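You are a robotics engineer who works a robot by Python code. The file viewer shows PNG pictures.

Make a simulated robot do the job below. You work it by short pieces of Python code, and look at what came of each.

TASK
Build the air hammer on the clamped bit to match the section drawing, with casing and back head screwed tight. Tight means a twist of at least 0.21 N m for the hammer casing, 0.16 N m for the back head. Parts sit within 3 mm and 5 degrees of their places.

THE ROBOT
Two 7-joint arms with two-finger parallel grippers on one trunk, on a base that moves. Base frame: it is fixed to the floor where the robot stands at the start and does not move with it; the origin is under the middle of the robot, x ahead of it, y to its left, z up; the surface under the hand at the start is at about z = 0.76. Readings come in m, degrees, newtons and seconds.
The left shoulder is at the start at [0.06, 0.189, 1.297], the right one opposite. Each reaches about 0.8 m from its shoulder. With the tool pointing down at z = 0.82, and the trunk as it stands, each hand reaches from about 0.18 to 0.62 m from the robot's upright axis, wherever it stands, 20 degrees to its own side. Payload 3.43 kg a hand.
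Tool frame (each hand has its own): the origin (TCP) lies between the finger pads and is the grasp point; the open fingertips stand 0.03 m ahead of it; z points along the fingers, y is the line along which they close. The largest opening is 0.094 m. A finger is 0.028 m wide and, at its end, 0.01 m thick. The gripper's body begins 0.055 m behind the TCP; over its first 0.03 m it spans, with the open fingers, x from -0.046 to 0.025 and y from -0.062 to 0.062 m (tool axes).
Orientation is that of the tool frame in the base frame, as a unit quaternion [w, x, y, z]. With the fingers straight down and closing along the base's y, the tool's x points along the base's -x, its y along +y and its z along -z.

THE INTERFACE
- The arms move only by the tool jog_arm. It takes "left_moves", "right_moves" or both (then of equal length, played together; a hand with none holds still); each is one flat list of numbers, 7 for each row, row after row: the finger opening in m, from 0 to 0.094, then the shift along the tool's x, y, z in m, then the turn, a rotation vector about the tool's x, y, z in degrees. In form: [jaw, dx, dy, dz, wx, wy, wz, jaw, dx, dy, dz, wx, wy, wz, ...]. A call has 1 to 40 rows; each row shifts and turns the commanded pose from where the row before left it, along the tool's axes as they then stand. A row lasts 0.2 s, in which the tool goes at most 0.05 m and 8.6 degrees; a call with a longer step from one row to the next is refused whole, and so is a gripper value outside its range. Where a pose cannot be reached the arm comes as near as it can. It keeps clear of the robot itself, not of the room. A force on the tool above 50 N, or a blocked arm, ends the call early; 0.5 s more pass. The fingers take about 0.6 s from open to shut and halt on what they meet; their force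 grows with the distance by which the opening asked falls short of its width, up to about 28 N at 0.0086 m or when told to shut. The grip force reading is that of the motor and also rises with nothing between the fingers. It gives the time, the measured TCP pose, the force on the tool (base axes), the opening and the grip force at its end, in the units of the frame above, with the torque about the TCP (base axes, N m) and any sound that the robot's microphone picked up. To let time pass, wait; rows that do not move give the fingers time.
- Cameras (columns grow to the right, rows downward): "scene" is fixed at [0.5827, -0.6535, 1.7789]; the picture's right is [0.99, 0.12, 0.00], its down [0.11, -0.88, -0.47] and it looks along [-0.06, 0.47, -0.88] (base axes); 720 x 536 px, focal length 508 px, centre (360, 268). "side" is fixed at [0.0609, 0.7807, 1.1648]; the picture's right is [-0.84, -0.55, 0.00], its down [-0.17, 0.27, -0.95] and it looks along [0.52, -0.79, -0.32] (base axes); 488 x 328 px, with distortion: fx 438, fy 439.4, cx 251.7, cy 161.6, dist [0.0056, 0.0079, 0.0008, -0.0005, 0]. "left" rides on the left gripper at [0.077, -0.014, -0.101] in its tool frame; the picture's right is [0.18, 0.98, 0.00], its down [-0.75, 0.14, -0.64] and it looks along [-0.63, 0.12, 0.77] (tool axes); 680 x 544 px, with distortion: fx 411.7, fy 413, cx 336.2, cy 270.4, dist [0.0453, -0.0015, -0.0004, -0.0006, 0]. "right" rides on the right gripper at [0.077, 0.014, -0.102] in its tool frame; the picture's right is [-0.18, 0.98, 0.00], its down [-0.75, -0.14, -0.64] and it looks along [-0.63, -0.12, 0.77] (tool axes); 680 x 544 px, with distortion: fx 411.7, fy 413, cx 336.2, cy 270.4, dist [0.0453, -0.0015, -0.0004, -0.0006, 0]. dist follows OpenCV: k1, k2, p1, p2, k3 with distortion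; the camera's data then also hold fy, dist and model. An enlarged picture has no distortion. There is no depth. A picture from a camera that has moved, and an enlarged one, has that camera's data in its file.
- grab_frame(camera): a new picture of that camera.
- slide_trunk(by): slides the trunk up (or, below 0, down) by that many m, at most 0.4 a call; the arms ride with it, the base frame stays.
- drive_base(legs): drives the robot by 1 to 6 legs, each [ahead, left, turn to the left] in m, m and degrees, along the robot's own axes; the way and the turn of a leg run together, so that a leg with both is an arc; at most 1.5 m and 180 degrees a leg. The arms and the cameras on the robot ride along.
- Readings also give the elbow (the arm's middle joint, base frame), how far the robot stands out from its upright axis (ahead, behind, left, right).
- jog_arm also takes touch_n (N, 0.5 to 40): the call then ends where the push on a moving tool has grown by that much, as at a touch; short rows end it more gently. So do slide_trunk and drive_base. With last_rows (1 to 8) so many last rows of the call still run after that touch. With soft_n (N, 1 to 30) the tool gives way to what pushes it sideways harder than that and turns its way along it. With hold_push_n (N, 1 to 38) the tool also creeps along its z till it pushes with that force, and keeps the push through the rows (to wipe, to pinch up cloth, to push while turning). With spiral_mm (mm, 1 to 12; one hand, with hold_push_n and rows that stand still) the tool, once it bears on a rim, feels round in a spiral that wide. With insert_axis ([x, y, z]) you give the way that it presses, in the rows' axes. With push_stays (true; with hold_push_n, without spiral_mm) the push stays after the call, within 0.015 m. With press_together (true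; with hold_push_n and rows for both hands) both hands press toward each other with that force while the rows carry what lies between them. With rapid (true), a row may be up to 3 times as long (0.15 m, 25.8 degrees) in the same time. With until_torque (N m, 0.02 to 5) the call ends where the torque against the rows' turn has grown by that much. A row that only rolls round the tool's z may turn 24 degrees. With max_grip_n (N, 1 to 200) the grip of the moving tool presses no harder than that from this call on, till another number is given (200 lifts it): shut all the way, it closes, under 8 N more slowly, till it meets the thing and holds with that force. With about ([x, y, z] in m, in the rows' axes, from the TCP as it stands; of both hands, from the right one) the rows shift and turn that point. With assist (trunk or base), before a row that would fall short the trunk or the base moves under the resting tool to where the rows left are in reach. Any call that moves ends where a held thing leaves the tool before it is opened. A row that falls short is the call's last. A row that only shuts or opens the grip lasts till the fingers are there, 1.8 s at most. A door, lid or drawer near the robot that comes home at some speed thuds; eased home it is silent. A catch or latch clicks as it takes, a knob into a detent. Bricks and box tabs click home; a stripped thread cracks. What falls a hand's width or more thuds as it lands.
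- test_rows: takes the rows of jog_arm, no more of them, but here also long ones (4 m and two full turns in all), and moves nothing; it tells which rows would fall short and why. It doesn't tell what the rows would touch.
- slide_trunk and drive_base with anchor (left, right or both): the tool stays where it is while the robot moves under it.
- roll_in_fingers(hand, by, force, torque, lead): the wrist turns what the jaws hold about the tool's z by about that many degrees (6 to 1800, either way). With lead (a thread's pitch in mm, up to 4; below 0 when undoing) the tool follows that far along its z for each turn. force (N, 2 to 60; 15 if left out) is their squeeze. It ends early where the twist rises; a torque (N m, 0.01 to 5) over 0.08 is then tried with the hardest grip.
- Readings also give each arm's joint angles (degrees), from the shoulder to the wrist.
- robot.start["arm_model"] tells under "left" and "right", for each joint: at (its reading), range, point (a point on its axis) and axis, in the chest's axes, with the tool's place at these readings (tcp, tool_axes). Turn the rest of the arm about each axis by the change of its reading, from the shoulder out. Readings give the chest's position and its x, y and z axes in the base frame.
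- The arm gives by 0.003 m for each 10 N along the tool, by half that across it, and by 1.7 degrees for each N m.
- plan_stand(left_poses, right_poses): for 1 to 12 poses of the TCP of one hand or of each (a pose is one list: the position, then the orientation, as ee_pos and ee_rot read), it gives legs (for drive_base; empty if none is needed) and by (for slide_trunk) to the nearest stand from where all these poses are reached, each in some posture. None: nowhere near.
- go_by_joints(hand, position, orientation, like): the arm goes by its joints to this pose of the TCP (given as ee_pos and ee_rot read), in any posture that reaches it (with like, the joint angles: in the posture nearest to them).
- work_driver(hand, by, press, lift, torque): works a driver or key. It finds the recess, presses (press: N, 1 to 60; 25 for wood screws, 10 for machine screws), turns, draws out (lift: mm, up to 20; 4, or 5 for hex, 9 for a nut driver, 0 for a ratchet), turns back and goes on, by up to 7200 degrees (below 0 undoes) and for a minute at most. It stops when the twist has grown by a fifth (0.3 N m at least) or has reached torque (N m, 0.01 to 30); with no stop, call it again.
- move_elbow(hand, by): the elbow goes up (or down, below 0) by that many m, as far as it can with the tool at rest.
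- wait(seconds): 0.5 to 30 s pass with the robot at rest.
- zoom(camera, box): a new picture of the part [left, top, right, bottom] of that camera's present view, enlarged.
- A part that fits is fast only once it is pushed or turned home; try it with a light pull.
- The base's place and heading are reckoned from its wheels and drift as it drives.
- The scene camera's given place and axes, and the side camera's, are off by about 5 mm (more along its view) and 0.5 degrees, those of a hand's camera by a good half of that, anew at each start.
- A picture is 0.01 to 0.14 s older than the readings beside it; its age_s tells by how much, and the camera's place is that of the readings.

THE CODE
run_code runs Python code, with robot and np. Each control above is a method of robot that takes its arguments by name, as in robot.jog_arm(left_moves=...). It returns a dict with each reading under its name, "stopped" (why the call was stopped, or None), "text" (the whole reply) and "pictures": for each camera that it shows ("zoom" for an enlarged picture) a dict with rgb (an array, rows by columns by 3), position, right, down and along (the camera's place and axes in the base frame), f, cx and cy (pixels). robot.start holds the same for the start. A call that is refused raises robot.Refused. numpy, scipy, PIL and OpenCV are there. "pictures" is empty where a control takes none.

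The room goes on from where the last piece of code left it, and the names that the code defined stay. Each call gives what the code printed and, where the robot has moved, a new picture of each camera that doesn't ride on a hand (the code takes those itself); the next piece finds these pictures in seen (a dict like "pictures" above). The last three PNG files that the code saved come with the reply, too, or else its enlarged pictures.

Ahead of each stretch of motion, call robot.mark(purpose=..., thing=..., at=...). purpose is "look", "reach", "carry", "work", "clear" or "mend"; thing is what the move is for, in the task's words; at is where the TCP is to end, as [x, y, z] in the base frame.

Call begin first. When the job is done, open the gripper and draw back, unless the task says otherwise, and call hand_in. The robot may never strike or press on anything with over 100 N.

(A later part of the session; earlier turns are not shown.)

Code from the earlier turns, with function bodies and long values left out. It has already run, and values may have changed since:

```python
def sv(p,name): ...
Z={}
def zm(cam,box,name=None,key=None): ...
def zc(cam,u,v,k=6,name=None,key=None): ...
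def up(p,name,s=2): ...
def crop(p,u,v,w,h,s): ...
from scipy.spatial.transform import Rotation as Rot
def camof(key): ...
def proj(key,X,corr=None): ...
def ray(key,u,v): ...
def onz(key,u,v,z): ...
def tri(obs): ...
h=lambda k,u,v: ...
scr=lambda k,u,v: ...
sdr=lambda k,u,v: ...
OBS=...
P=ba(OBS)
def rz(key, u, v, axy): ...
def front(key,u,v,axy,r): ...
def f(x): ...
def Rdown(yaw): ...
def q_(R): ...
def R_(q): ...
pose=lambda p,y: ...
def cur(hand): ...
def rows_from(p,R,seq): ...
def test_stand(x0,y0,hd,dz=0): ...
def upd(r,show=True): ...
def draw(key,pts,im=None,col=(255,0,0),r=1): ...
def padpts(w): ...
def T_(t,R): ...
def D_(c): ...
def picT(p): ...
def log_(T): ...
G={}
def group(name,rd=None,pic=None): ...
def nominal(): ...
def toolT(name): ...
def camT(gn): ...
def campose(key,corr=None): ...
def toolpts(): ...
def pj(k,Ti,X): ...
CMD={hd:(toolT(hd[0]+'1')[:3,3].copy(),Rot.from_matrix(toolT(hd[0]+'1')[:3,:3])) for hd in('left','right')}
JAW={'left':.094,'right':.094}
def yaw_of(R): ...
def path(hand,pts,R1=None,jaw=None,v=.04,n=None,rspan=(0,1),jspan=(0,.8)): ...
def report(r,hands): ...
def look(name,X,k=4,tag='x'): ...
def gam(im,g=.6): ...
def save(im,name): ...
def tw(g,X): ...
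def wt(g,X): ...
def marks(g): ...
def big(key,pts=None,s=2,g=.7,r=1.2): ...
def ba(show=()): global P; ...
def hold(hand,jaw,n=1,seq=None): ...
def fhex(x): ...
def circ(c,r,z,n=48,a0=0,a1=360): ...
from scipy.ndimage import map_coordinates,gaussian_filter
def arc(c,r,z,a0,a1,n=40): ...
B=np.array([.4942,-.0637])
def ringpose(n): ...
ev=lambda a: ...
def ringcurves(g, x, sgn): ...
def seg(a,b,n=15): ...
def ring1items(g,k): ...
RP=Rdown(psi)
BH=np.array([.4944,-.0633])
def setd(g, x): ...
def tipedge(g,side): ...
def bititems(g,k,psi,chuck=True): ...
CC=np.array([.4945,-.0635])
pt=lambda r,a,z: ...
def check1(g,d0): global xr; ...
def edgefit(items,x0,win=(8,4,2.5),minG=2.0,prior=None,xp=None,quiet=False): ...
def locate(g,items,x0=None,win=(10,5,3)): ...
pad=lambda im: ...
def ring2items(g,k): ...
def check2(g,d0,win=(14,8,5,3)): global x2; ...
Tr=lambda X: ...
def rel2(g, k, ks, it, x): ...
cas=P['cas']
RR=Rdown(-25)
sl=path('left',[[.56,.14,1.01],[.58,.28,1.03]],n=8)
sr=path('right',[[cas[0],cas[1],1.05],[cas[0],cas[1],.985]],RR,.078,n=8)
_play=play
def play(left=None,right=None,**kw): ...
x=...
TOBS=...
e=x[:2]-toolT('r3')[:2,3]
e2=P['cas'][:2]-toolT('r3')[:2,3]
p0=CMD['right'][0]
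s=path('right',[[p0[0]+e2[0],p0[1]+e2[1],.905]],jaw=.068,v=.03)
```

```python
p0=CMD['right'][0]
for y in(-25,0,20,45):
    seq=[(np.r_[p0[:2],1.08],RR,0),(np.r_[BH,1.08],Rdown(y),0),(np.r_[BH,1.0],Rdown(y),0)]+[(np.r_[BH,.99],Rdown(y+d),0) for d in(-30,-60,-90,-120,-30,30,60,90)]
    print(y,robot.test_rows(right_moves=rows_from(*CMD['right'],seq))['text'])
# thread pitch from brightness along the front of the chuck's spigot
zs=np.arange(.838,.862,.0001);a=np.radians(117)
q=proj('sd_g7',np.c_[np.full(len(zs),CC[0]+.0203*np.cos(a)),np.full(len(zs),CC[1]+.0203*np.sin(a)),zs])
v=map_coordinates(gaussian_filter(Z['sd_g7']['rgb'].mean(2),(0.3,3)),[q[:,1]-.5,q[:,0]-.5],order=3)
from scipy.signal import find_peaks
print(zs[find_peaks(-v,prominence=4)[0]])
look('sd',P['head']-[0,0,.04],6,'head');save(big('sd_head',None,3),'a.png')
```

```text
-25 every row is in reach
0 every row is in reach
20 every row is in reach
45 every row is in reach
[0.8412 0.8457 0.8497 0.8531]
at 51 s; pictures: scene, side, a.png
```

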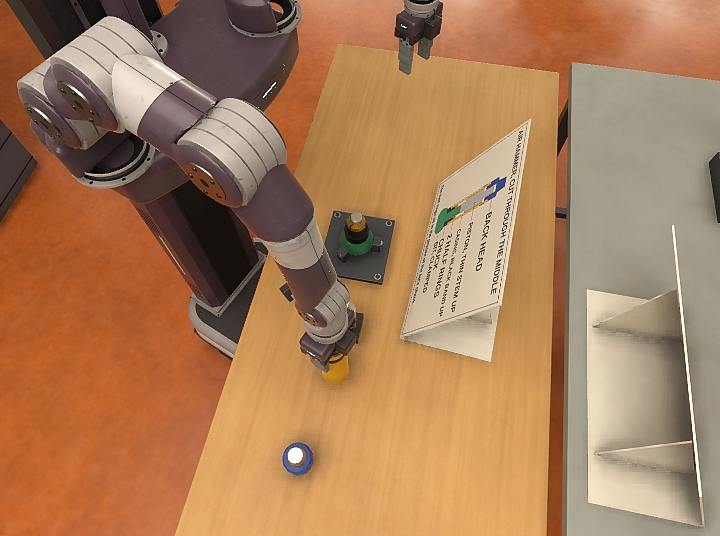

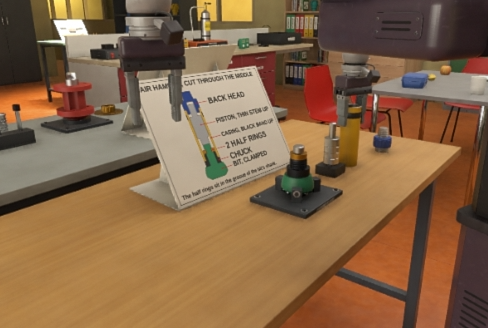

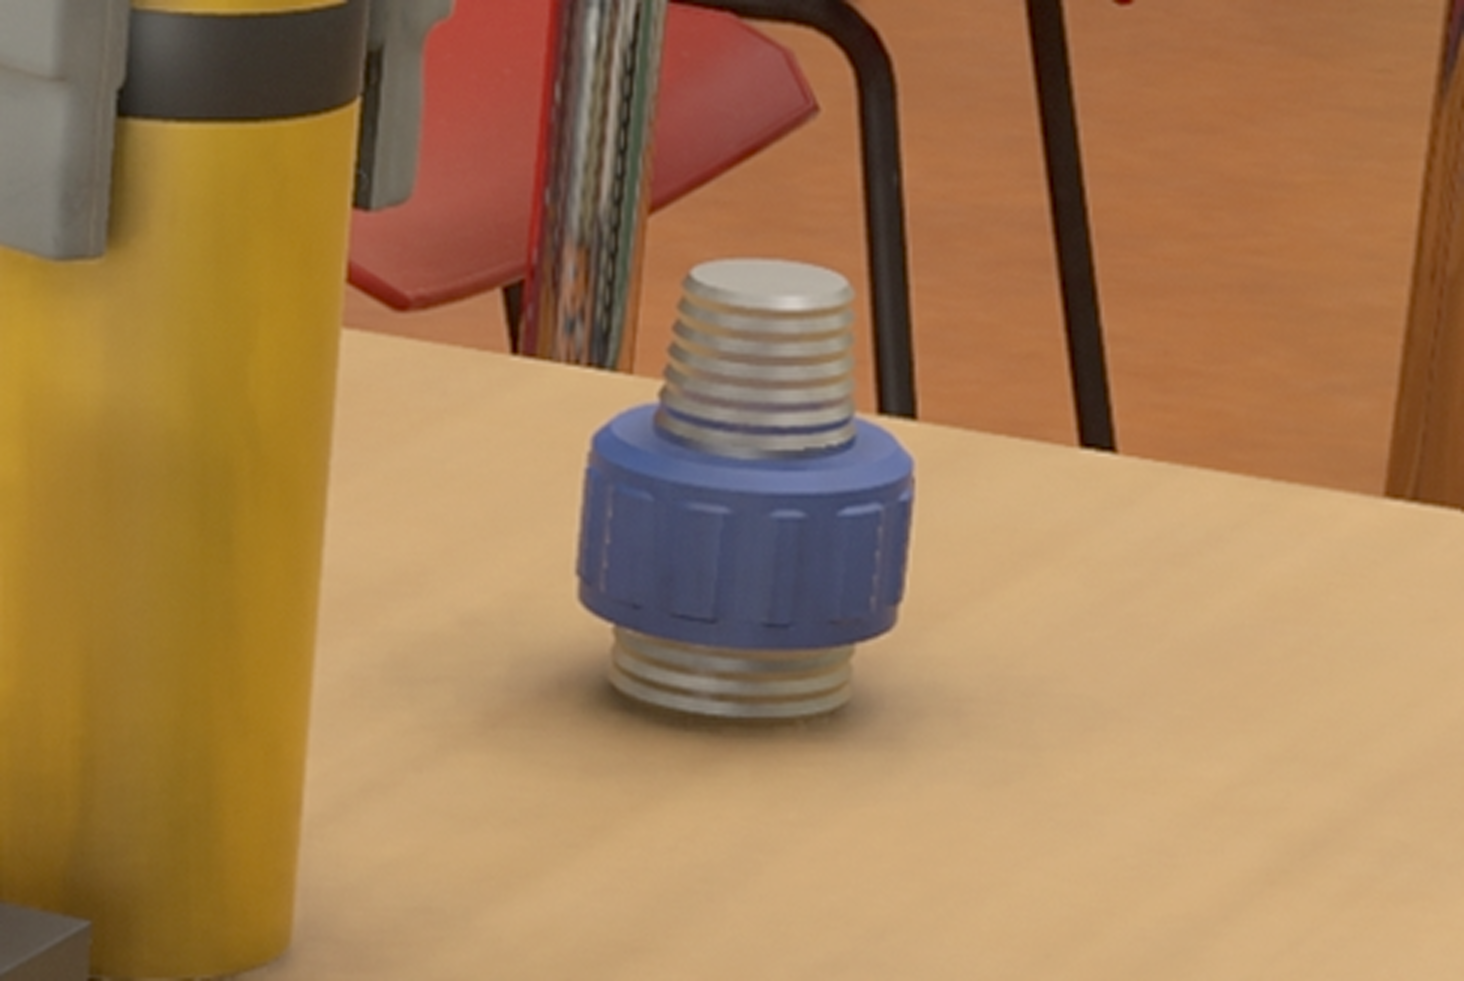

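```python
RS=Rdown(20)
robot.mark(purpose='carry',thing='hammer casing',at=[float(BH[0]),float(BH[1]),1.0])
s=path('right',[[p0[0],p0[1],1.0],[p0[0],p0[1],1.09],[BH[0],BH[1],1.09],[BH[0],BH[1],1.045]],RS,rspan=(.25,.9),v=.033)
print(np.array([p for p,_,_ in s]))
r=play(right=s)
group('r5');look('r5',[*BH,.88],3,'cas');save(big('r5_cas',np.vstack([tw('r5',arc([0,0],.027,.147,-80,80,20)),arc(B,.031,.8205,120,280,20)])),'a.png')
look('sd',[*BH,.93],3,'r5');save(big('sd_r5',tw('r5',np.vstack([circ([0,0],.027,.148,24),circ([0,0],.027,.05,24)])),3),'b.png')
look('sc',[*BH,.9],6,'r5');save(big('sc_r5',tw('r5',circ([0,0],.027,.148,24)),2),'c.png')
```

```text
[[ 0.4897 -0.3626  0.9174]
 [ 0.4897 -0.3626  0.9453]
 [ 0.4897 -0.3626  0.9763]
 [ 0.4897 -0.3626  1.0074]
 [ 0.4897 -0.3626  1.0384]
 [ 0.4898 -0.3518  1.0659]
 [ 0.4903 -0.3239  1.0791]
 [ 0.4908 -0.2936  1.0854]
 [ 0.4912 -0.2627  1.0885]
 [ 0.4917 -0.2317  1.0898]
 [ 0.4922 -0.2007  1.0899]
 [ 0.4927 -0.1697  1.0889]
 [ 0.4932 -0.1389  1.0862]
 [ 0.4937 -0.1083  1.0808]
 [ 0.4941 -0.0795  1.0697]
 [ 0.4944 -0.065   1.0541]
 [ 0.4944 -0.0633  1.045 ]]
right pos [ 0.4948 -0.0619  1.0444] cmd [ 0.4944 -0.0633  1.045 ] yaw 19.70 z [-0.0049 -0.0069 -1.    ] F [-0.8, -0.4, -12.5] T [-0.02, -0.02, -0.01] w 0.0536 g 28.2 q [-46.2, 29.4, 30.8, 96.5, -0.7, 23.4, 2.3]
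t 54.8 stopped None chest [0.1738, 0.001, 1.2992] ["right joints allow a turn about the tool's z of: [170.0, -170.0]"]
at 55 s; pictures: scene, side, a.png, b.png, c.png
```

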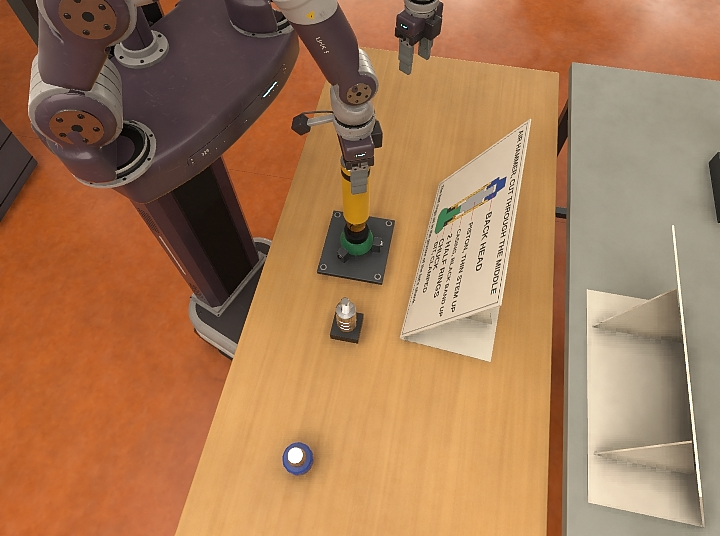

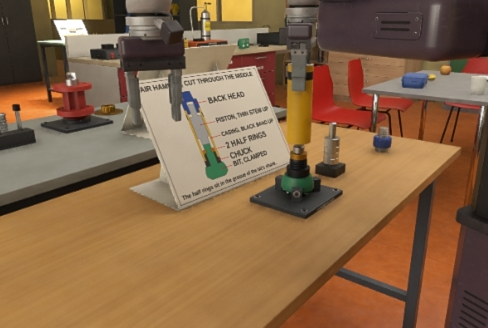

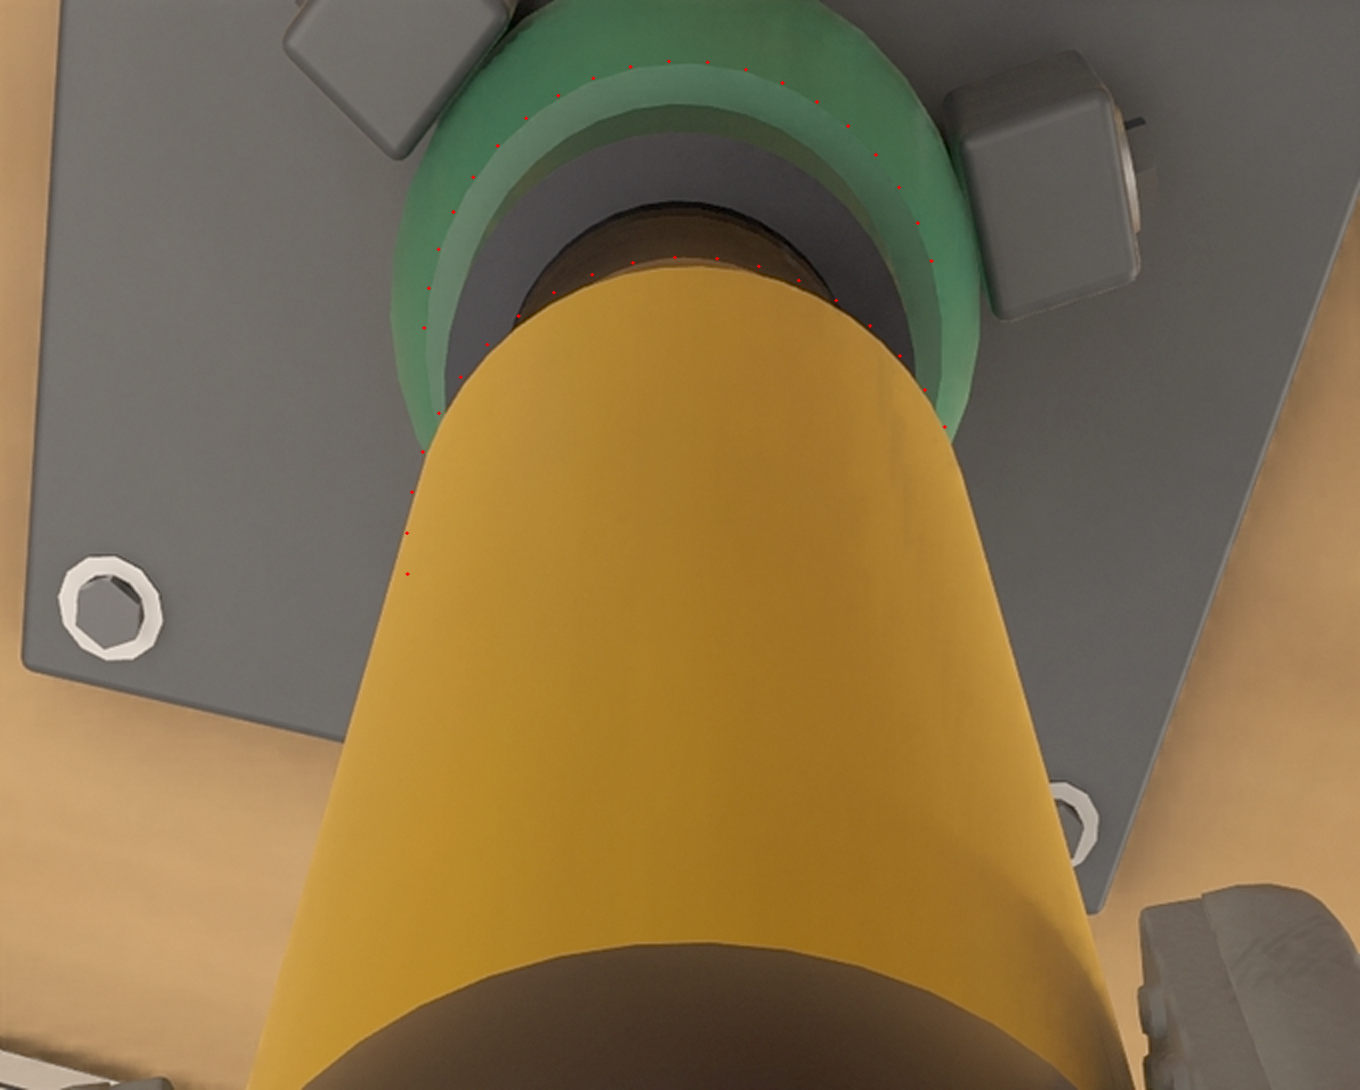

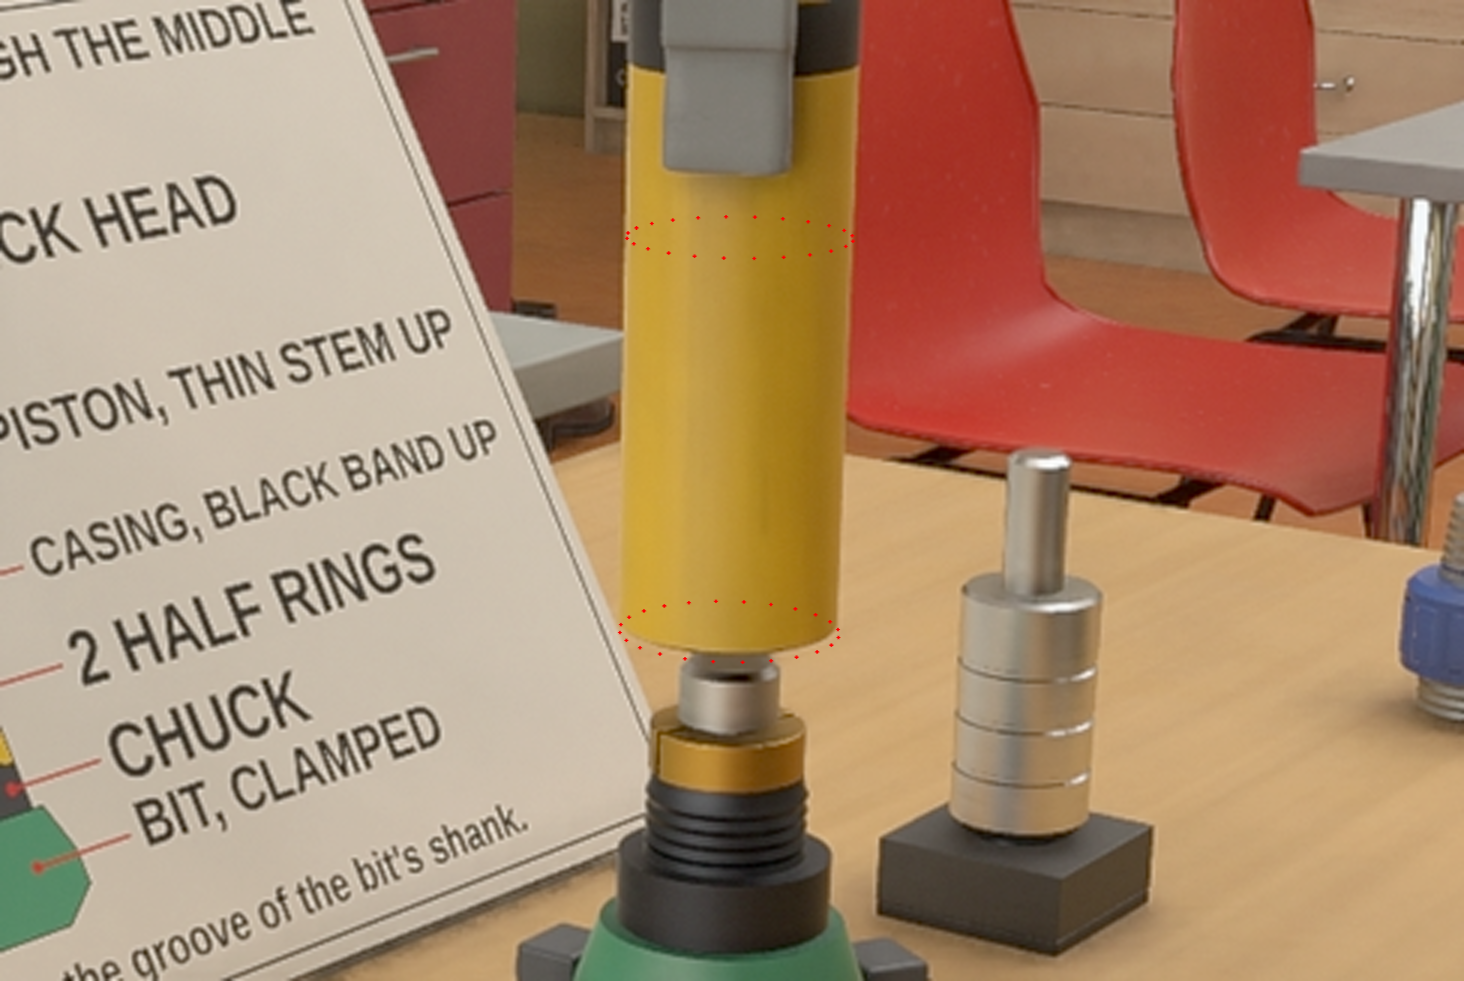

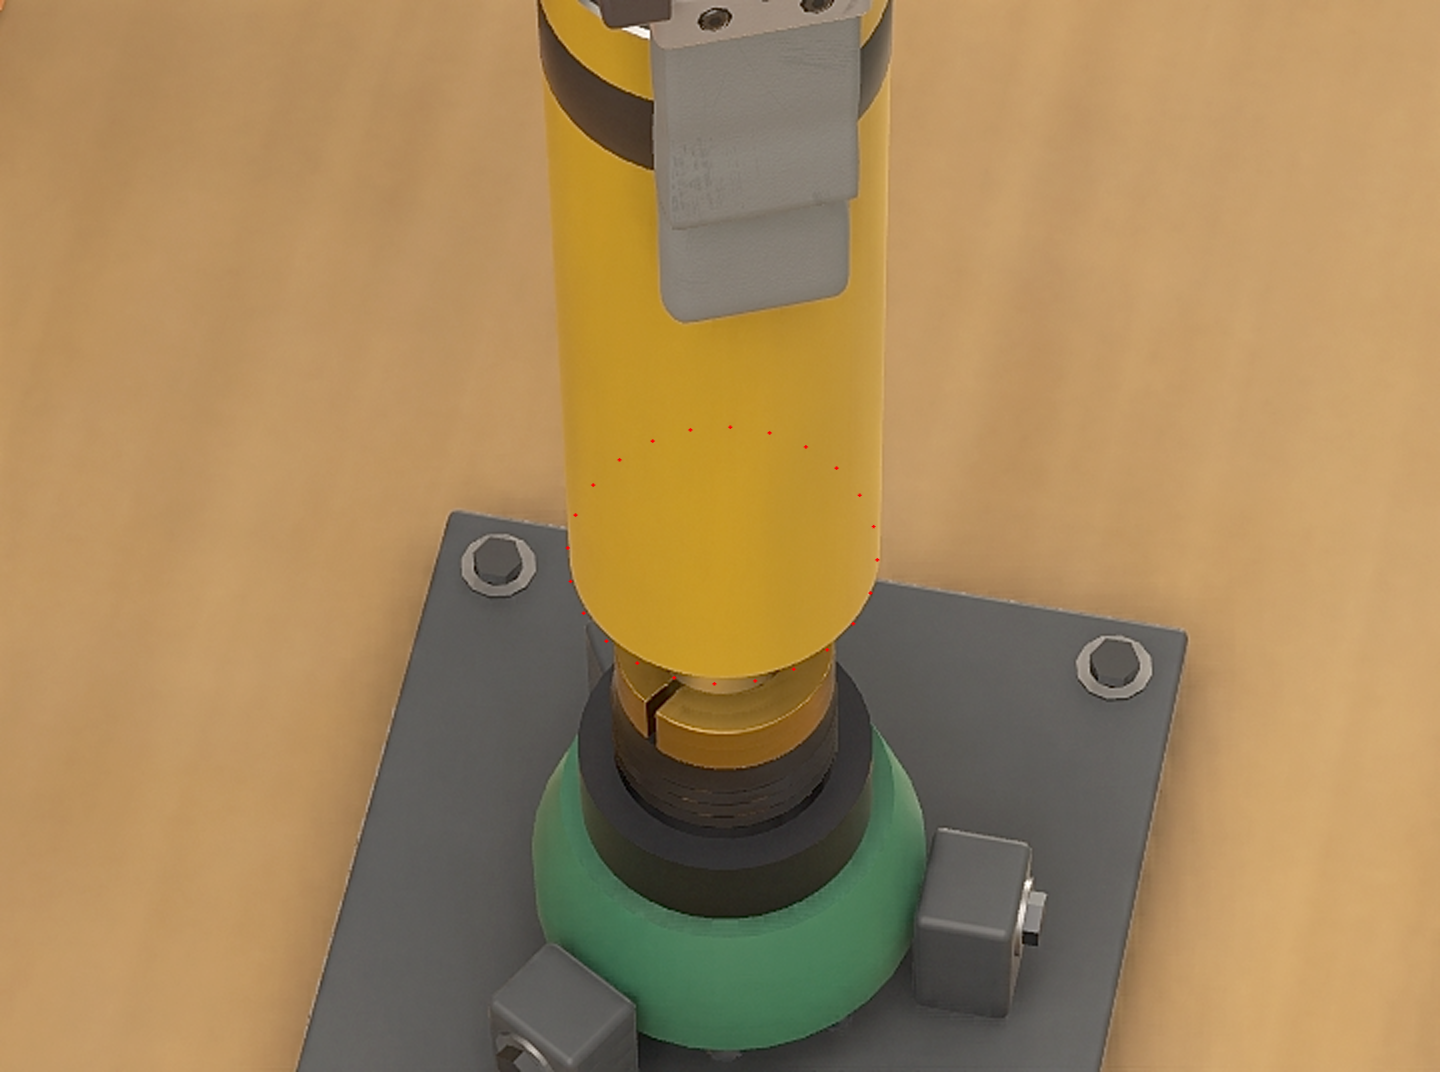

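```python
xc=edgefit([('r5_cas',lambda x:arc(x,.027,x[2],200-60,200+60)),('sd_r5',lambda x:arc(x,.027,x[2],117-80,117+80)),('sc_r5',lambda x:arc(x,.027,x[2],-81-80,-81+80))],[.4942,-.063,.8985],win=(8,5,3))
xk=edgefit([('r5_cas',lambda x:arc(x,.027,x[2],200-60,200+60)),('sd_r5',lambda x:arc(x,.027,x[2],117-80,117+80)),('sc_r5',lambda x:arc(x,.027,x[2],-81-80,-81+80))],[.4944,-.0637,.8205],win=(6,4,3))
print('chuck - casing bottom',(xk-xc)*1e3,'tool',toolT('r5')[:3,3],toolT('r5')[:3,2],wt('r5',xc))
```

```text
fit [ 0.495  -0.0622  0.8981] n 120 inl 119 med 0.27
fit [ 0.4945 -0.0638  0.8195] n 118 inl 92 med 0.25
chuck - casing bottom [ -0.4367  -1.6098 -78.5914] tool [ 0.495  -0.0615  1.0442] [-0.0041 -0.0067 -1.    ] [[-0.0006  0.0001  0.1461]]
at 55 s; pictures: none, as the robot has not moved
```

```python
p0=CMD['right'][0]+[-.0003,-.0011,0]
r=play(right=[(np.array([p0[0],p0[1],z]),RS,0) for z in [1.035,1.02,1.01,1.003,.998,.993,.988]],touch_n=7)
def asm(g,z=.86):
    a=look('sd',[*BH,z],6,g);b=look('sc',[*BH,z],6,g)
    save(np.hstack([gam(crop(a,244,164,220,260,3)),gam(crop(b,360,268,220,260,3))]),'b.png')
def casbottom(g,z0):
    return edgefit([('sd_'+g,lambda x:arc(x,.027,x[2],117-85,117+85)),('sc_'+g,lambda x:arc(x,.027,x[2],-81-80,-81+80))],[.4944,-.0637,z0],win=(8,5,3))
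asm('r6');casbottom('r6',cur('right')[0][2]-.146)
```

```text
right pos [ 0.4954 -0.0631  1.0016] cmd [ 0.4941 -0.0644  1.0016] yaw 19.58 z [-0.0052 -0.005  -1.    ] F [-0.4, -2.4, -9.8] T [-0.32, -0.07, -0.06] w 0.0536 g 27.9 q [-45.9, 35.8, 32.7, 92.8, -0.7, 18.9, 2.1]
t 57.4 stopped stopped in row 6 (right hand): the force on the tool changed by as much as was asked; the commanded pose now lies on the row's line, as far along as the tool got chest [0.1736, 0.001, 1.2992] ["right joints allow a turn about the tool's z of: [170.0, -170.0]", "stopped in row 6 (right hand): the force on the tool changed by as much as was asked; the commanded pose now lies on the row's line, as far along as the tool got"]
fit [ 0.495  -0.0639  0.8549] n 80 inl 79 med 0.24
at 57 s; pictures: scene, side, b.png
```

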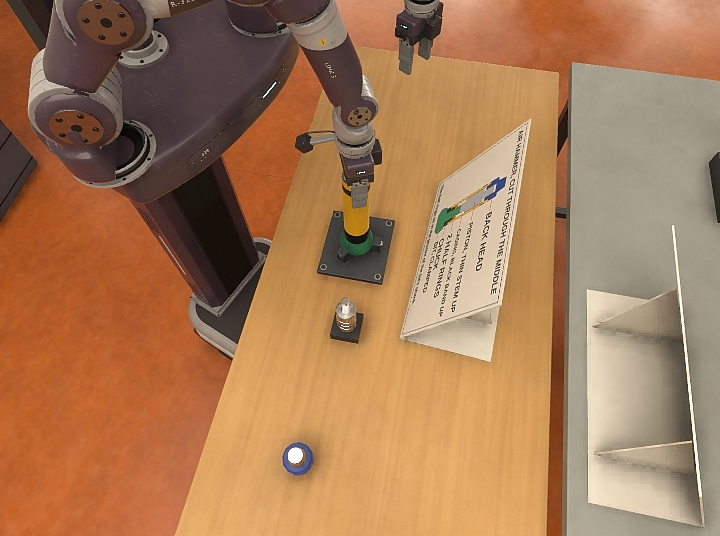

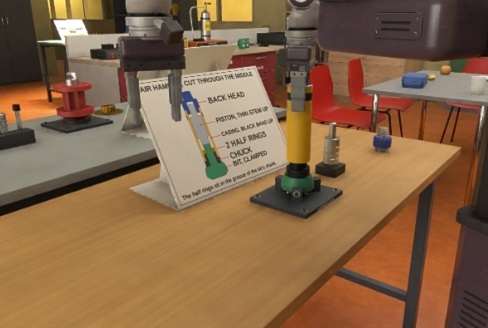

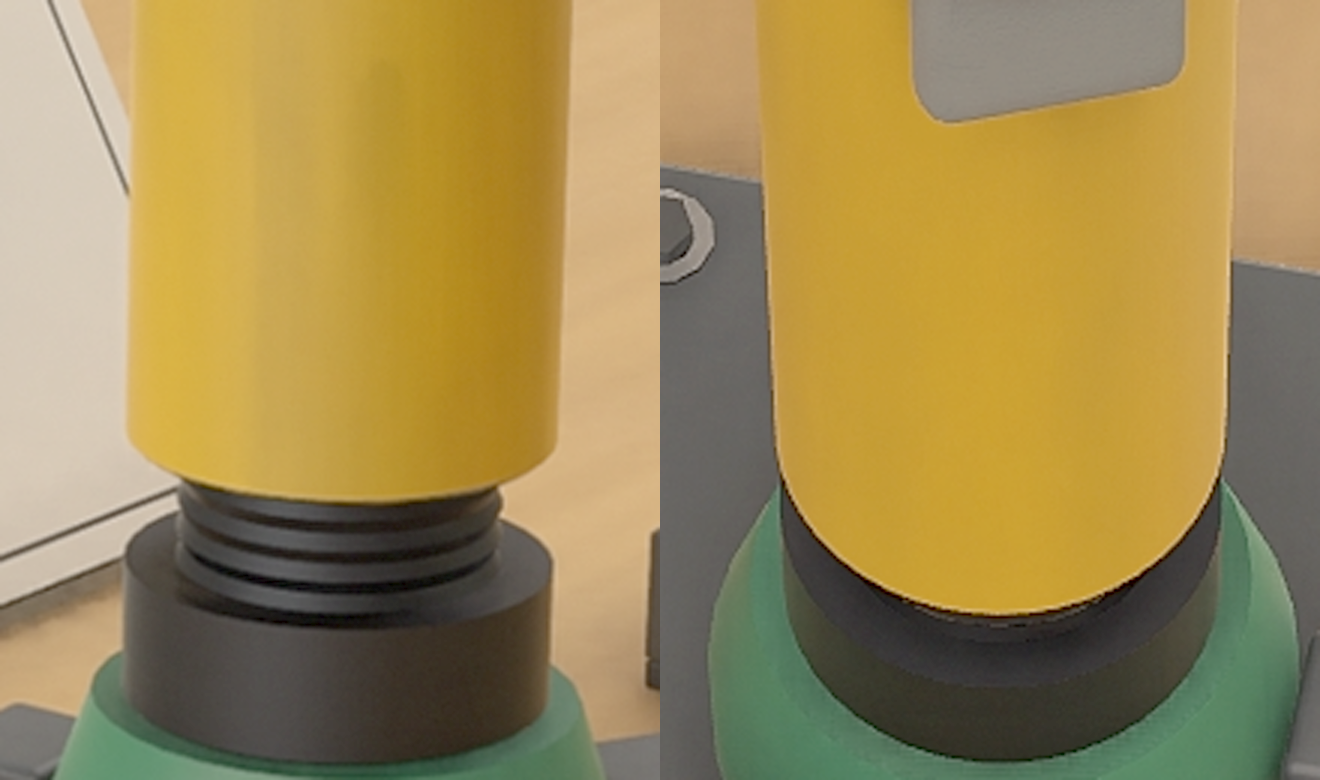

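```python
robot.mark(purpose='work',thing='hammer casing',at=[float(BH[0]),float(BH[1]),0.9855])
r=upd(robot.roll_in_fingers(hand='right',by=360,force=20,torque=0.33,lead=4),False);report(r,['right'])
asm('r7');casbottom('r7',.851)
```

```text
right pos [ 0.4958 -0.0636  0.9992] cmd [ 0.4941 -0.0644  1.0016] yaw 19.58 z [ 0.002   0.0003 -1.    ] F [0.6, 0.7, 0.1] T [-0.02, 0.01, -0.01] w 0.0689 g 0.0 q [-45.6, 35.3, 34.4, 92.0, 0.0, 18.0, 1.1]
t 75.5 stopped None chest [0.1736, 0.0009, 1.297] ['fingers rolled: 360.0', 'strokes: 4']
fit [ 0.4945 -0.0641  0.8507] n 80 inl 78 med 0.22
at 76 s; pictures: scene, side, b.png
```

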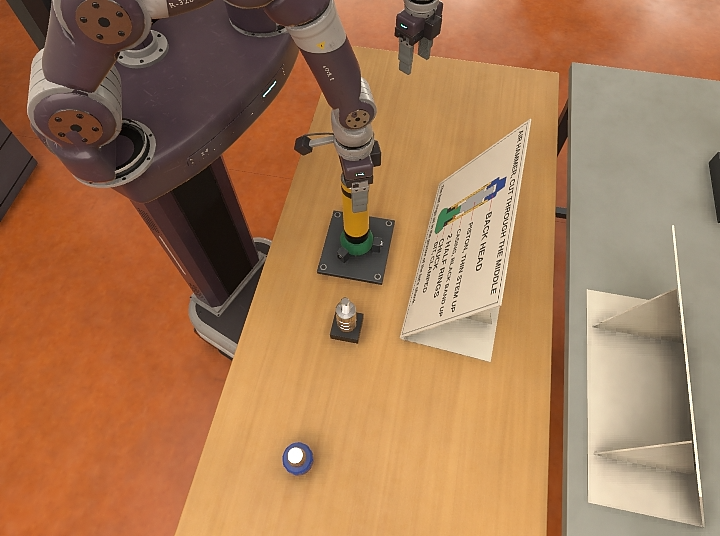

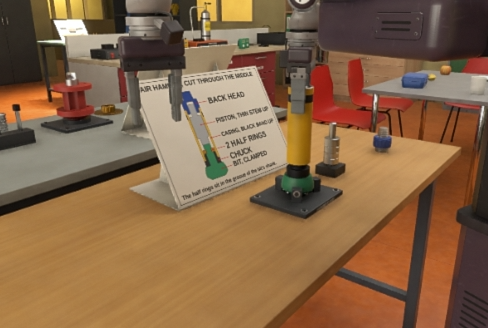

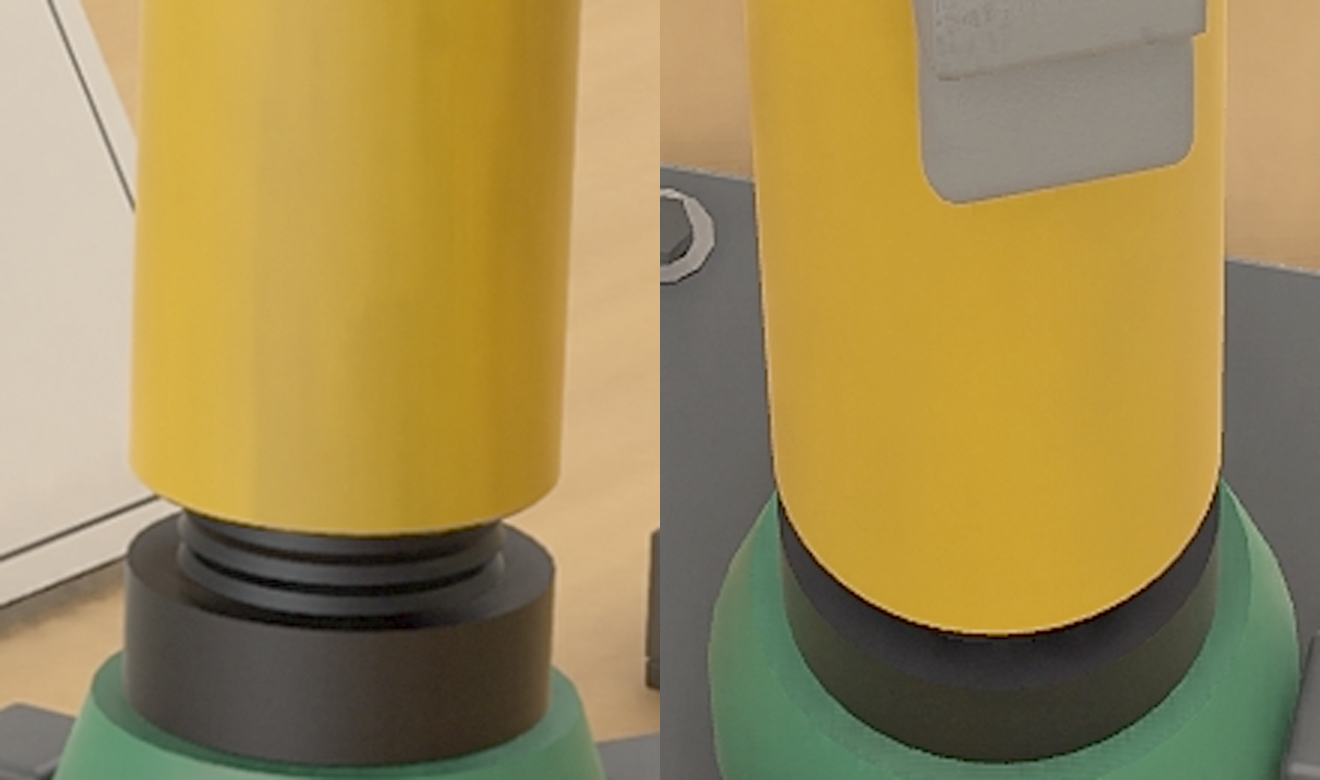

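```python
r=upd(robot.roll_in_fingers(hand='right',by=1440,force=20,torque=0.33,lead=4),False);report(r,['right'])
asm('r8');casbottom('r8',.839)
```

```text
right pos [ 0.4942 -0.0614  0.9917] cmd [ 0.4941 -0.0644  1.0016] yaw 30.02 z [ 0.  0. -1.] F [-0.1, -0.2, 0.2] T [0.02, 0.0, -0.01] w 0.0689 g 0.0 q [-45.8, 36.0, 35.8, 90.3, 0.0, 17.7, -9.1]
t 124.2 stopped the twist at the wrist rose to the torque asked for chest [0.1736, 0.0011, 1.297] ['fingers rolled: 1069.0', 'strokes: 9', 'stopped: the twist at the wrist rose to the torque asked for']
fit [ 0.4949 -0.0639  0.8388] n 80 inl 78 med 0.23
at 124 s; pictures: scene, side, b.png
```

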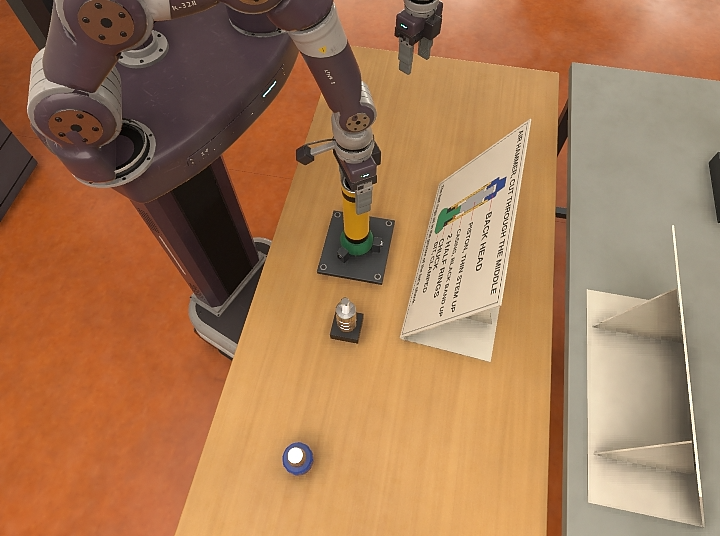

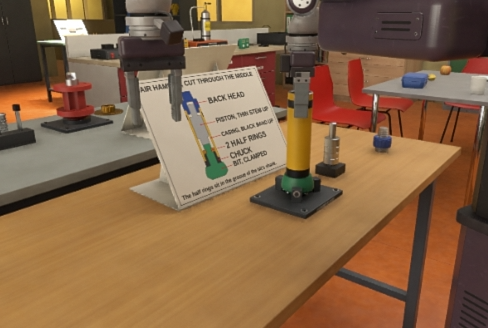

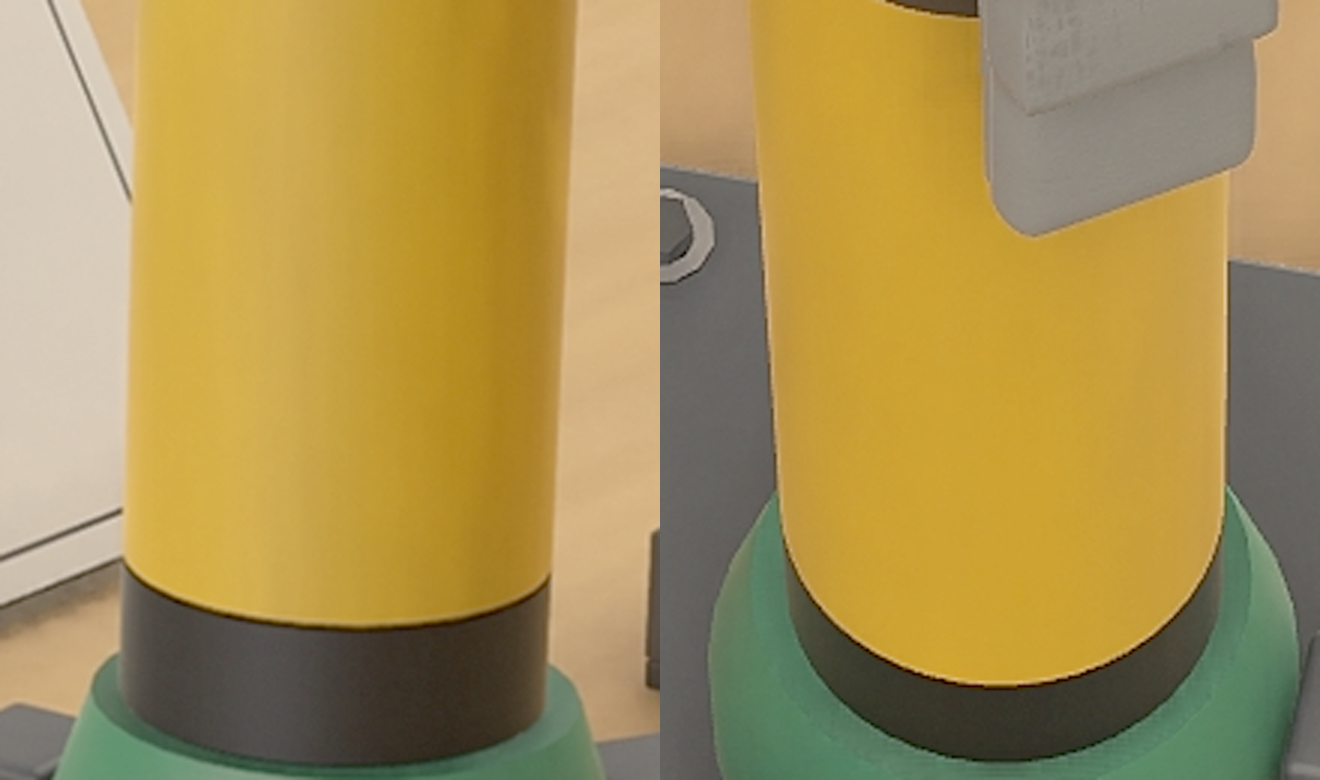

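```python
edgefit([('sd_r7',lambda x:arc(x,.027,x[2],117-85,117+85)),('sc_r7',lambda x:arc(x,.027,x[2],-81-60,-81+60))],[.4944,-.0637,.838],win=(5,4,3),minG=1)
look('r8',[*BH,1.008],2.2,'cas');look('sd',[*BH,1.0],6,'r8t')
T=toolT('r8');CMD['right']=(T[:3,3].copy(),Rdown(yaw_of(Rot.from_matrix(T[:3,:3]))));JAW['right']=.069;print(T[:3,3],T[:3,2])
pis=P['pis'];p0=CMD['right'][0]
robot.mark(purpose='reach',thing='piston',at=[float(pis[0]),float(pis[1]),0.9165])
s=path('right',[[p0[0],p0[1],1.04],[p0[0],p0[1],1.075],[pis[0],pis[1],1.06],[pis[0],pis[1],.95]],RS,.04,rspan=(.25,.9),jspan=(.4,.9),v=.04)
print(np.array([np.r_[p,j] for p,_,j in s]))
r=play(right=s)
look('r9',pis,3,'pis');x=edgefit([('r9_pis',lambda x:circ(x,x[2],pis[2]))],[pis[0],pis[1],.007],win=(10,6,3))
save(big('r9_pis',circ(x,x[2],pis[2])),'a.png');print(toolT('r9')[:3,3])
asm('r9',1.0)
xm=edgefit([('sc_r9',lambda x:circ(x,.021,x[2]-.002)),('sd_r9',lambda x:arc(x,.027,x[2]-.001,117-70,117+70))],[.4944,-.0637,1.008],win=(6,4,3))
```

```text
fit [ 0.4945 -0.0641  0.838 ] n 77 inl 76 med 0.25
[ 0.4941 -0.0617  0.9917] [ 0.     -0.0013 -1.    ]
[[ 0.4941 -0.0617  1.0066  0.069 ]
 [ 0.4941 -0.0617  1.0402  0.069 ]
 [ 0.4946 -0.0775  1.0674  0.069 ]
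 [ 0.4957 -0.1147  1.0697  0.069 ]
 [ 0.4968 -0.152   1.0683  0.0658]
 [ 0.498  -0.1889  1.0636  0.0606]
 [ 0.499  -0.223   1.0489  0.0553]
 [ 0.4998 -0.2484  1.0219  0.05  ]
 [ 0.5002 -0.2613  0.9871  0.0447]
 [ 0.5003 -0.2645  0.9612  0.04  ]
 [ 0.5003 -0.2648  0.95    0.04  ]]
right pos [ 0.5009 -0.266   0.9473] cmd [ 0.5003 -0.2648  0.95  ] yaw 20.39 z [ 0.002   0.0004 -1.    ] F [-0.1, 0.4, 0.0] T [0.0, 0.04, -0.01] w 0.04 g 0.1 q [-13.5, 41.4, 38.6, 87.5, 0.7, 12.2, -32.3]
t 126.9 stopped None chest [0.1736, 0.0008, 1.2985] ["right joints allow a turn about the tool's z of: [200.0, -140.0]"]
fit [ 0.5003 -0.2647  0.007 ] n 48 inl 47 med 0.06
[ 0.501  -0.2662  0.948 ]
fit [ 0.4946 -0.064   1.0082] n 74 inl 71 med 0.25
at 127 s; pictures: scene, side, a.png, b.png
```

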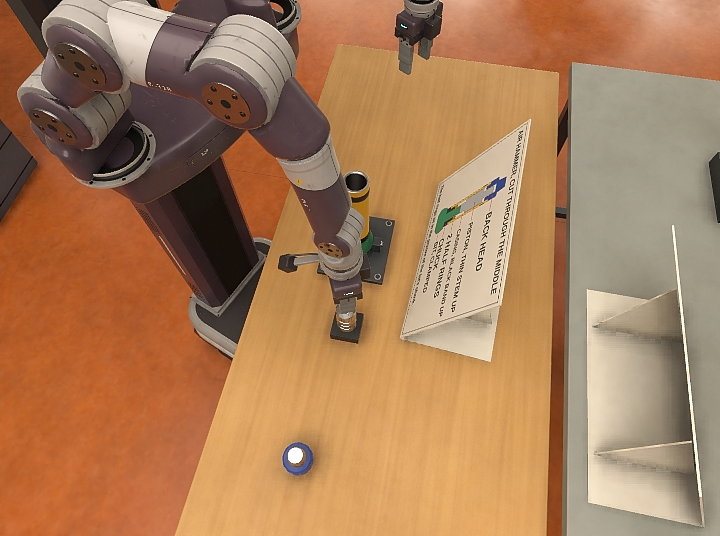

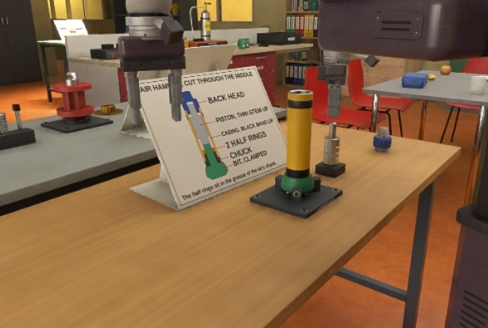

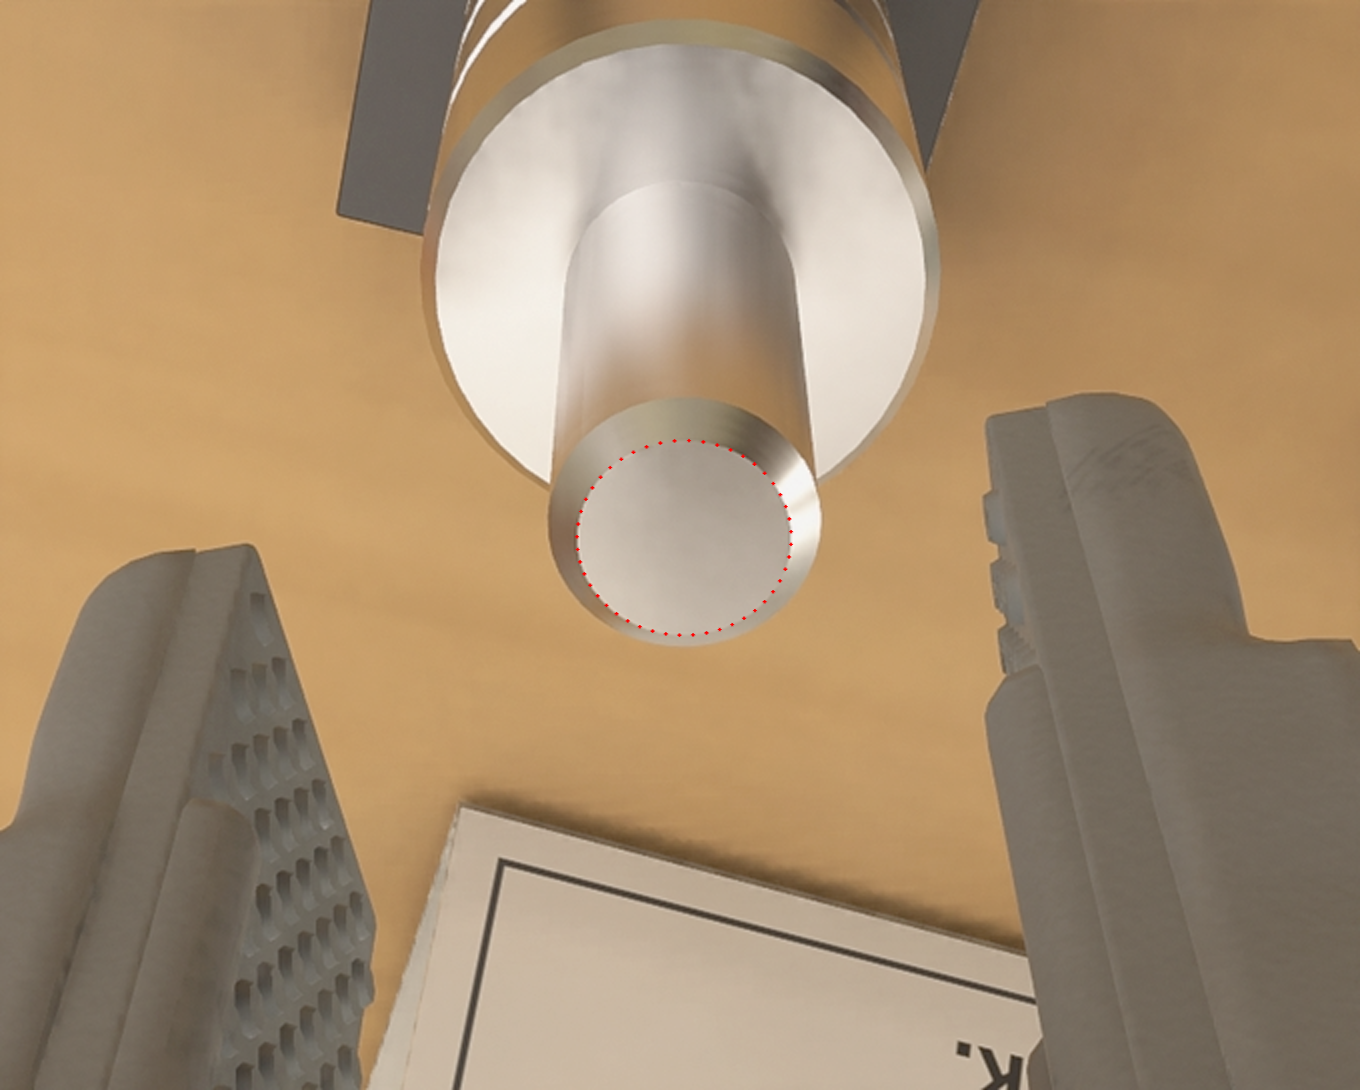

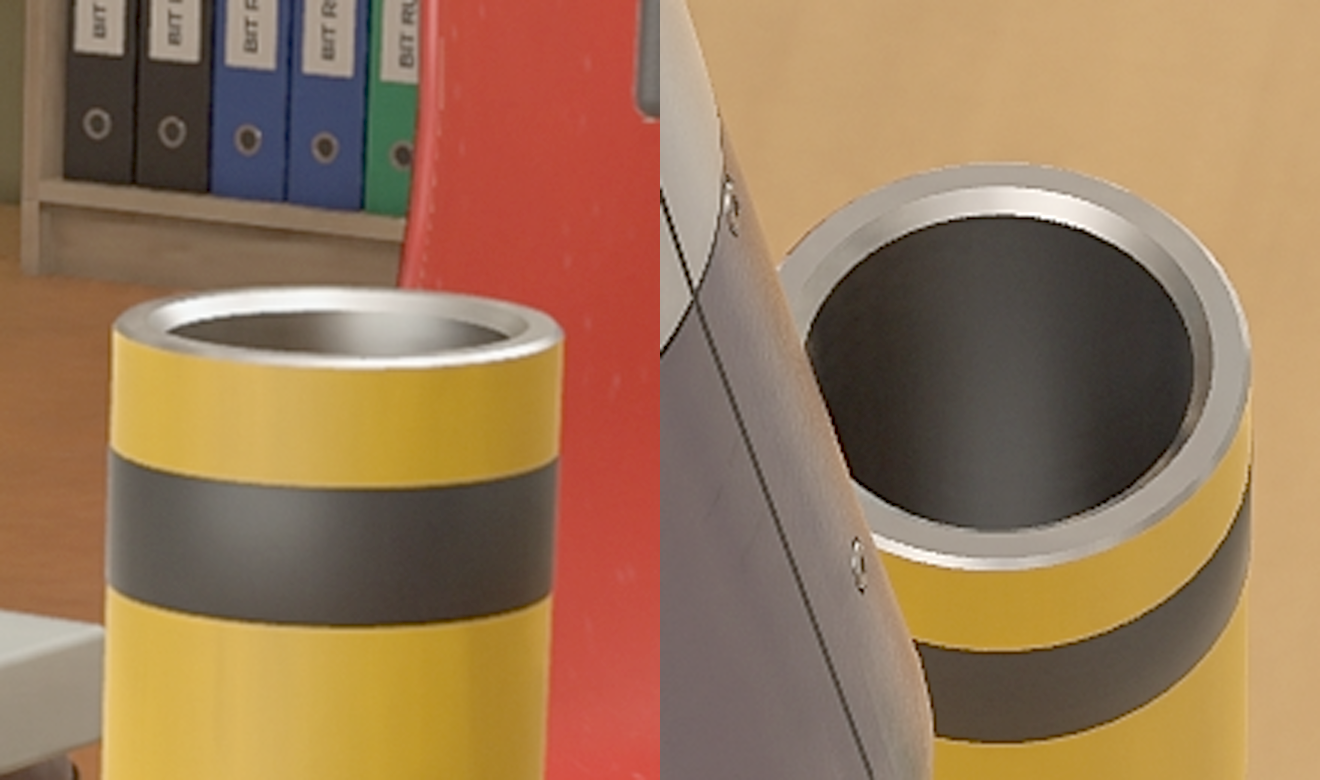

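```python
CMD['right']=(np.array([.5008,-.266,.948]),RS)
s=path('right',[[.5003,-.2647,.9158]],jaw=.032,v=.02)
r=play(right=hold('right',0,1,hold('right',.032,1,s)),max_grip_n=200)
look('r10',pis-[0,0,.01],2.5,'pis');save(big('r10_pis'),'a.png');print(toolT('r10')[:3,3])
look('sd',pis-[0,0,.055],4,'r10');save(big('sd_r10',tw('r10',marks('r10')),3),'b.png')
```

```text
right pos [ 0.5008 -0.2646  0.9164] cmd [ 0.5003 -0.2647  0.9158] yaw 20.39 z [ 0.  0. -1.] F [-0.1, 1.1, -0.8] T [-0.01, 0.01, -0.01] w 0.0177 g 28.2 q [-13.9, 47.3, 39.0, 83.3, 0.2, 10.3, -31.5]
t 128.2 stopped None chest [0.1736, 0.0011, 1.2985] ["right joints allow a turn about the tool's z of: [200.0, -140.0]"]
[ 0.501  -0.2642  0.9163]
at 128 s; pictures: scene, side, a.png, b.png
```

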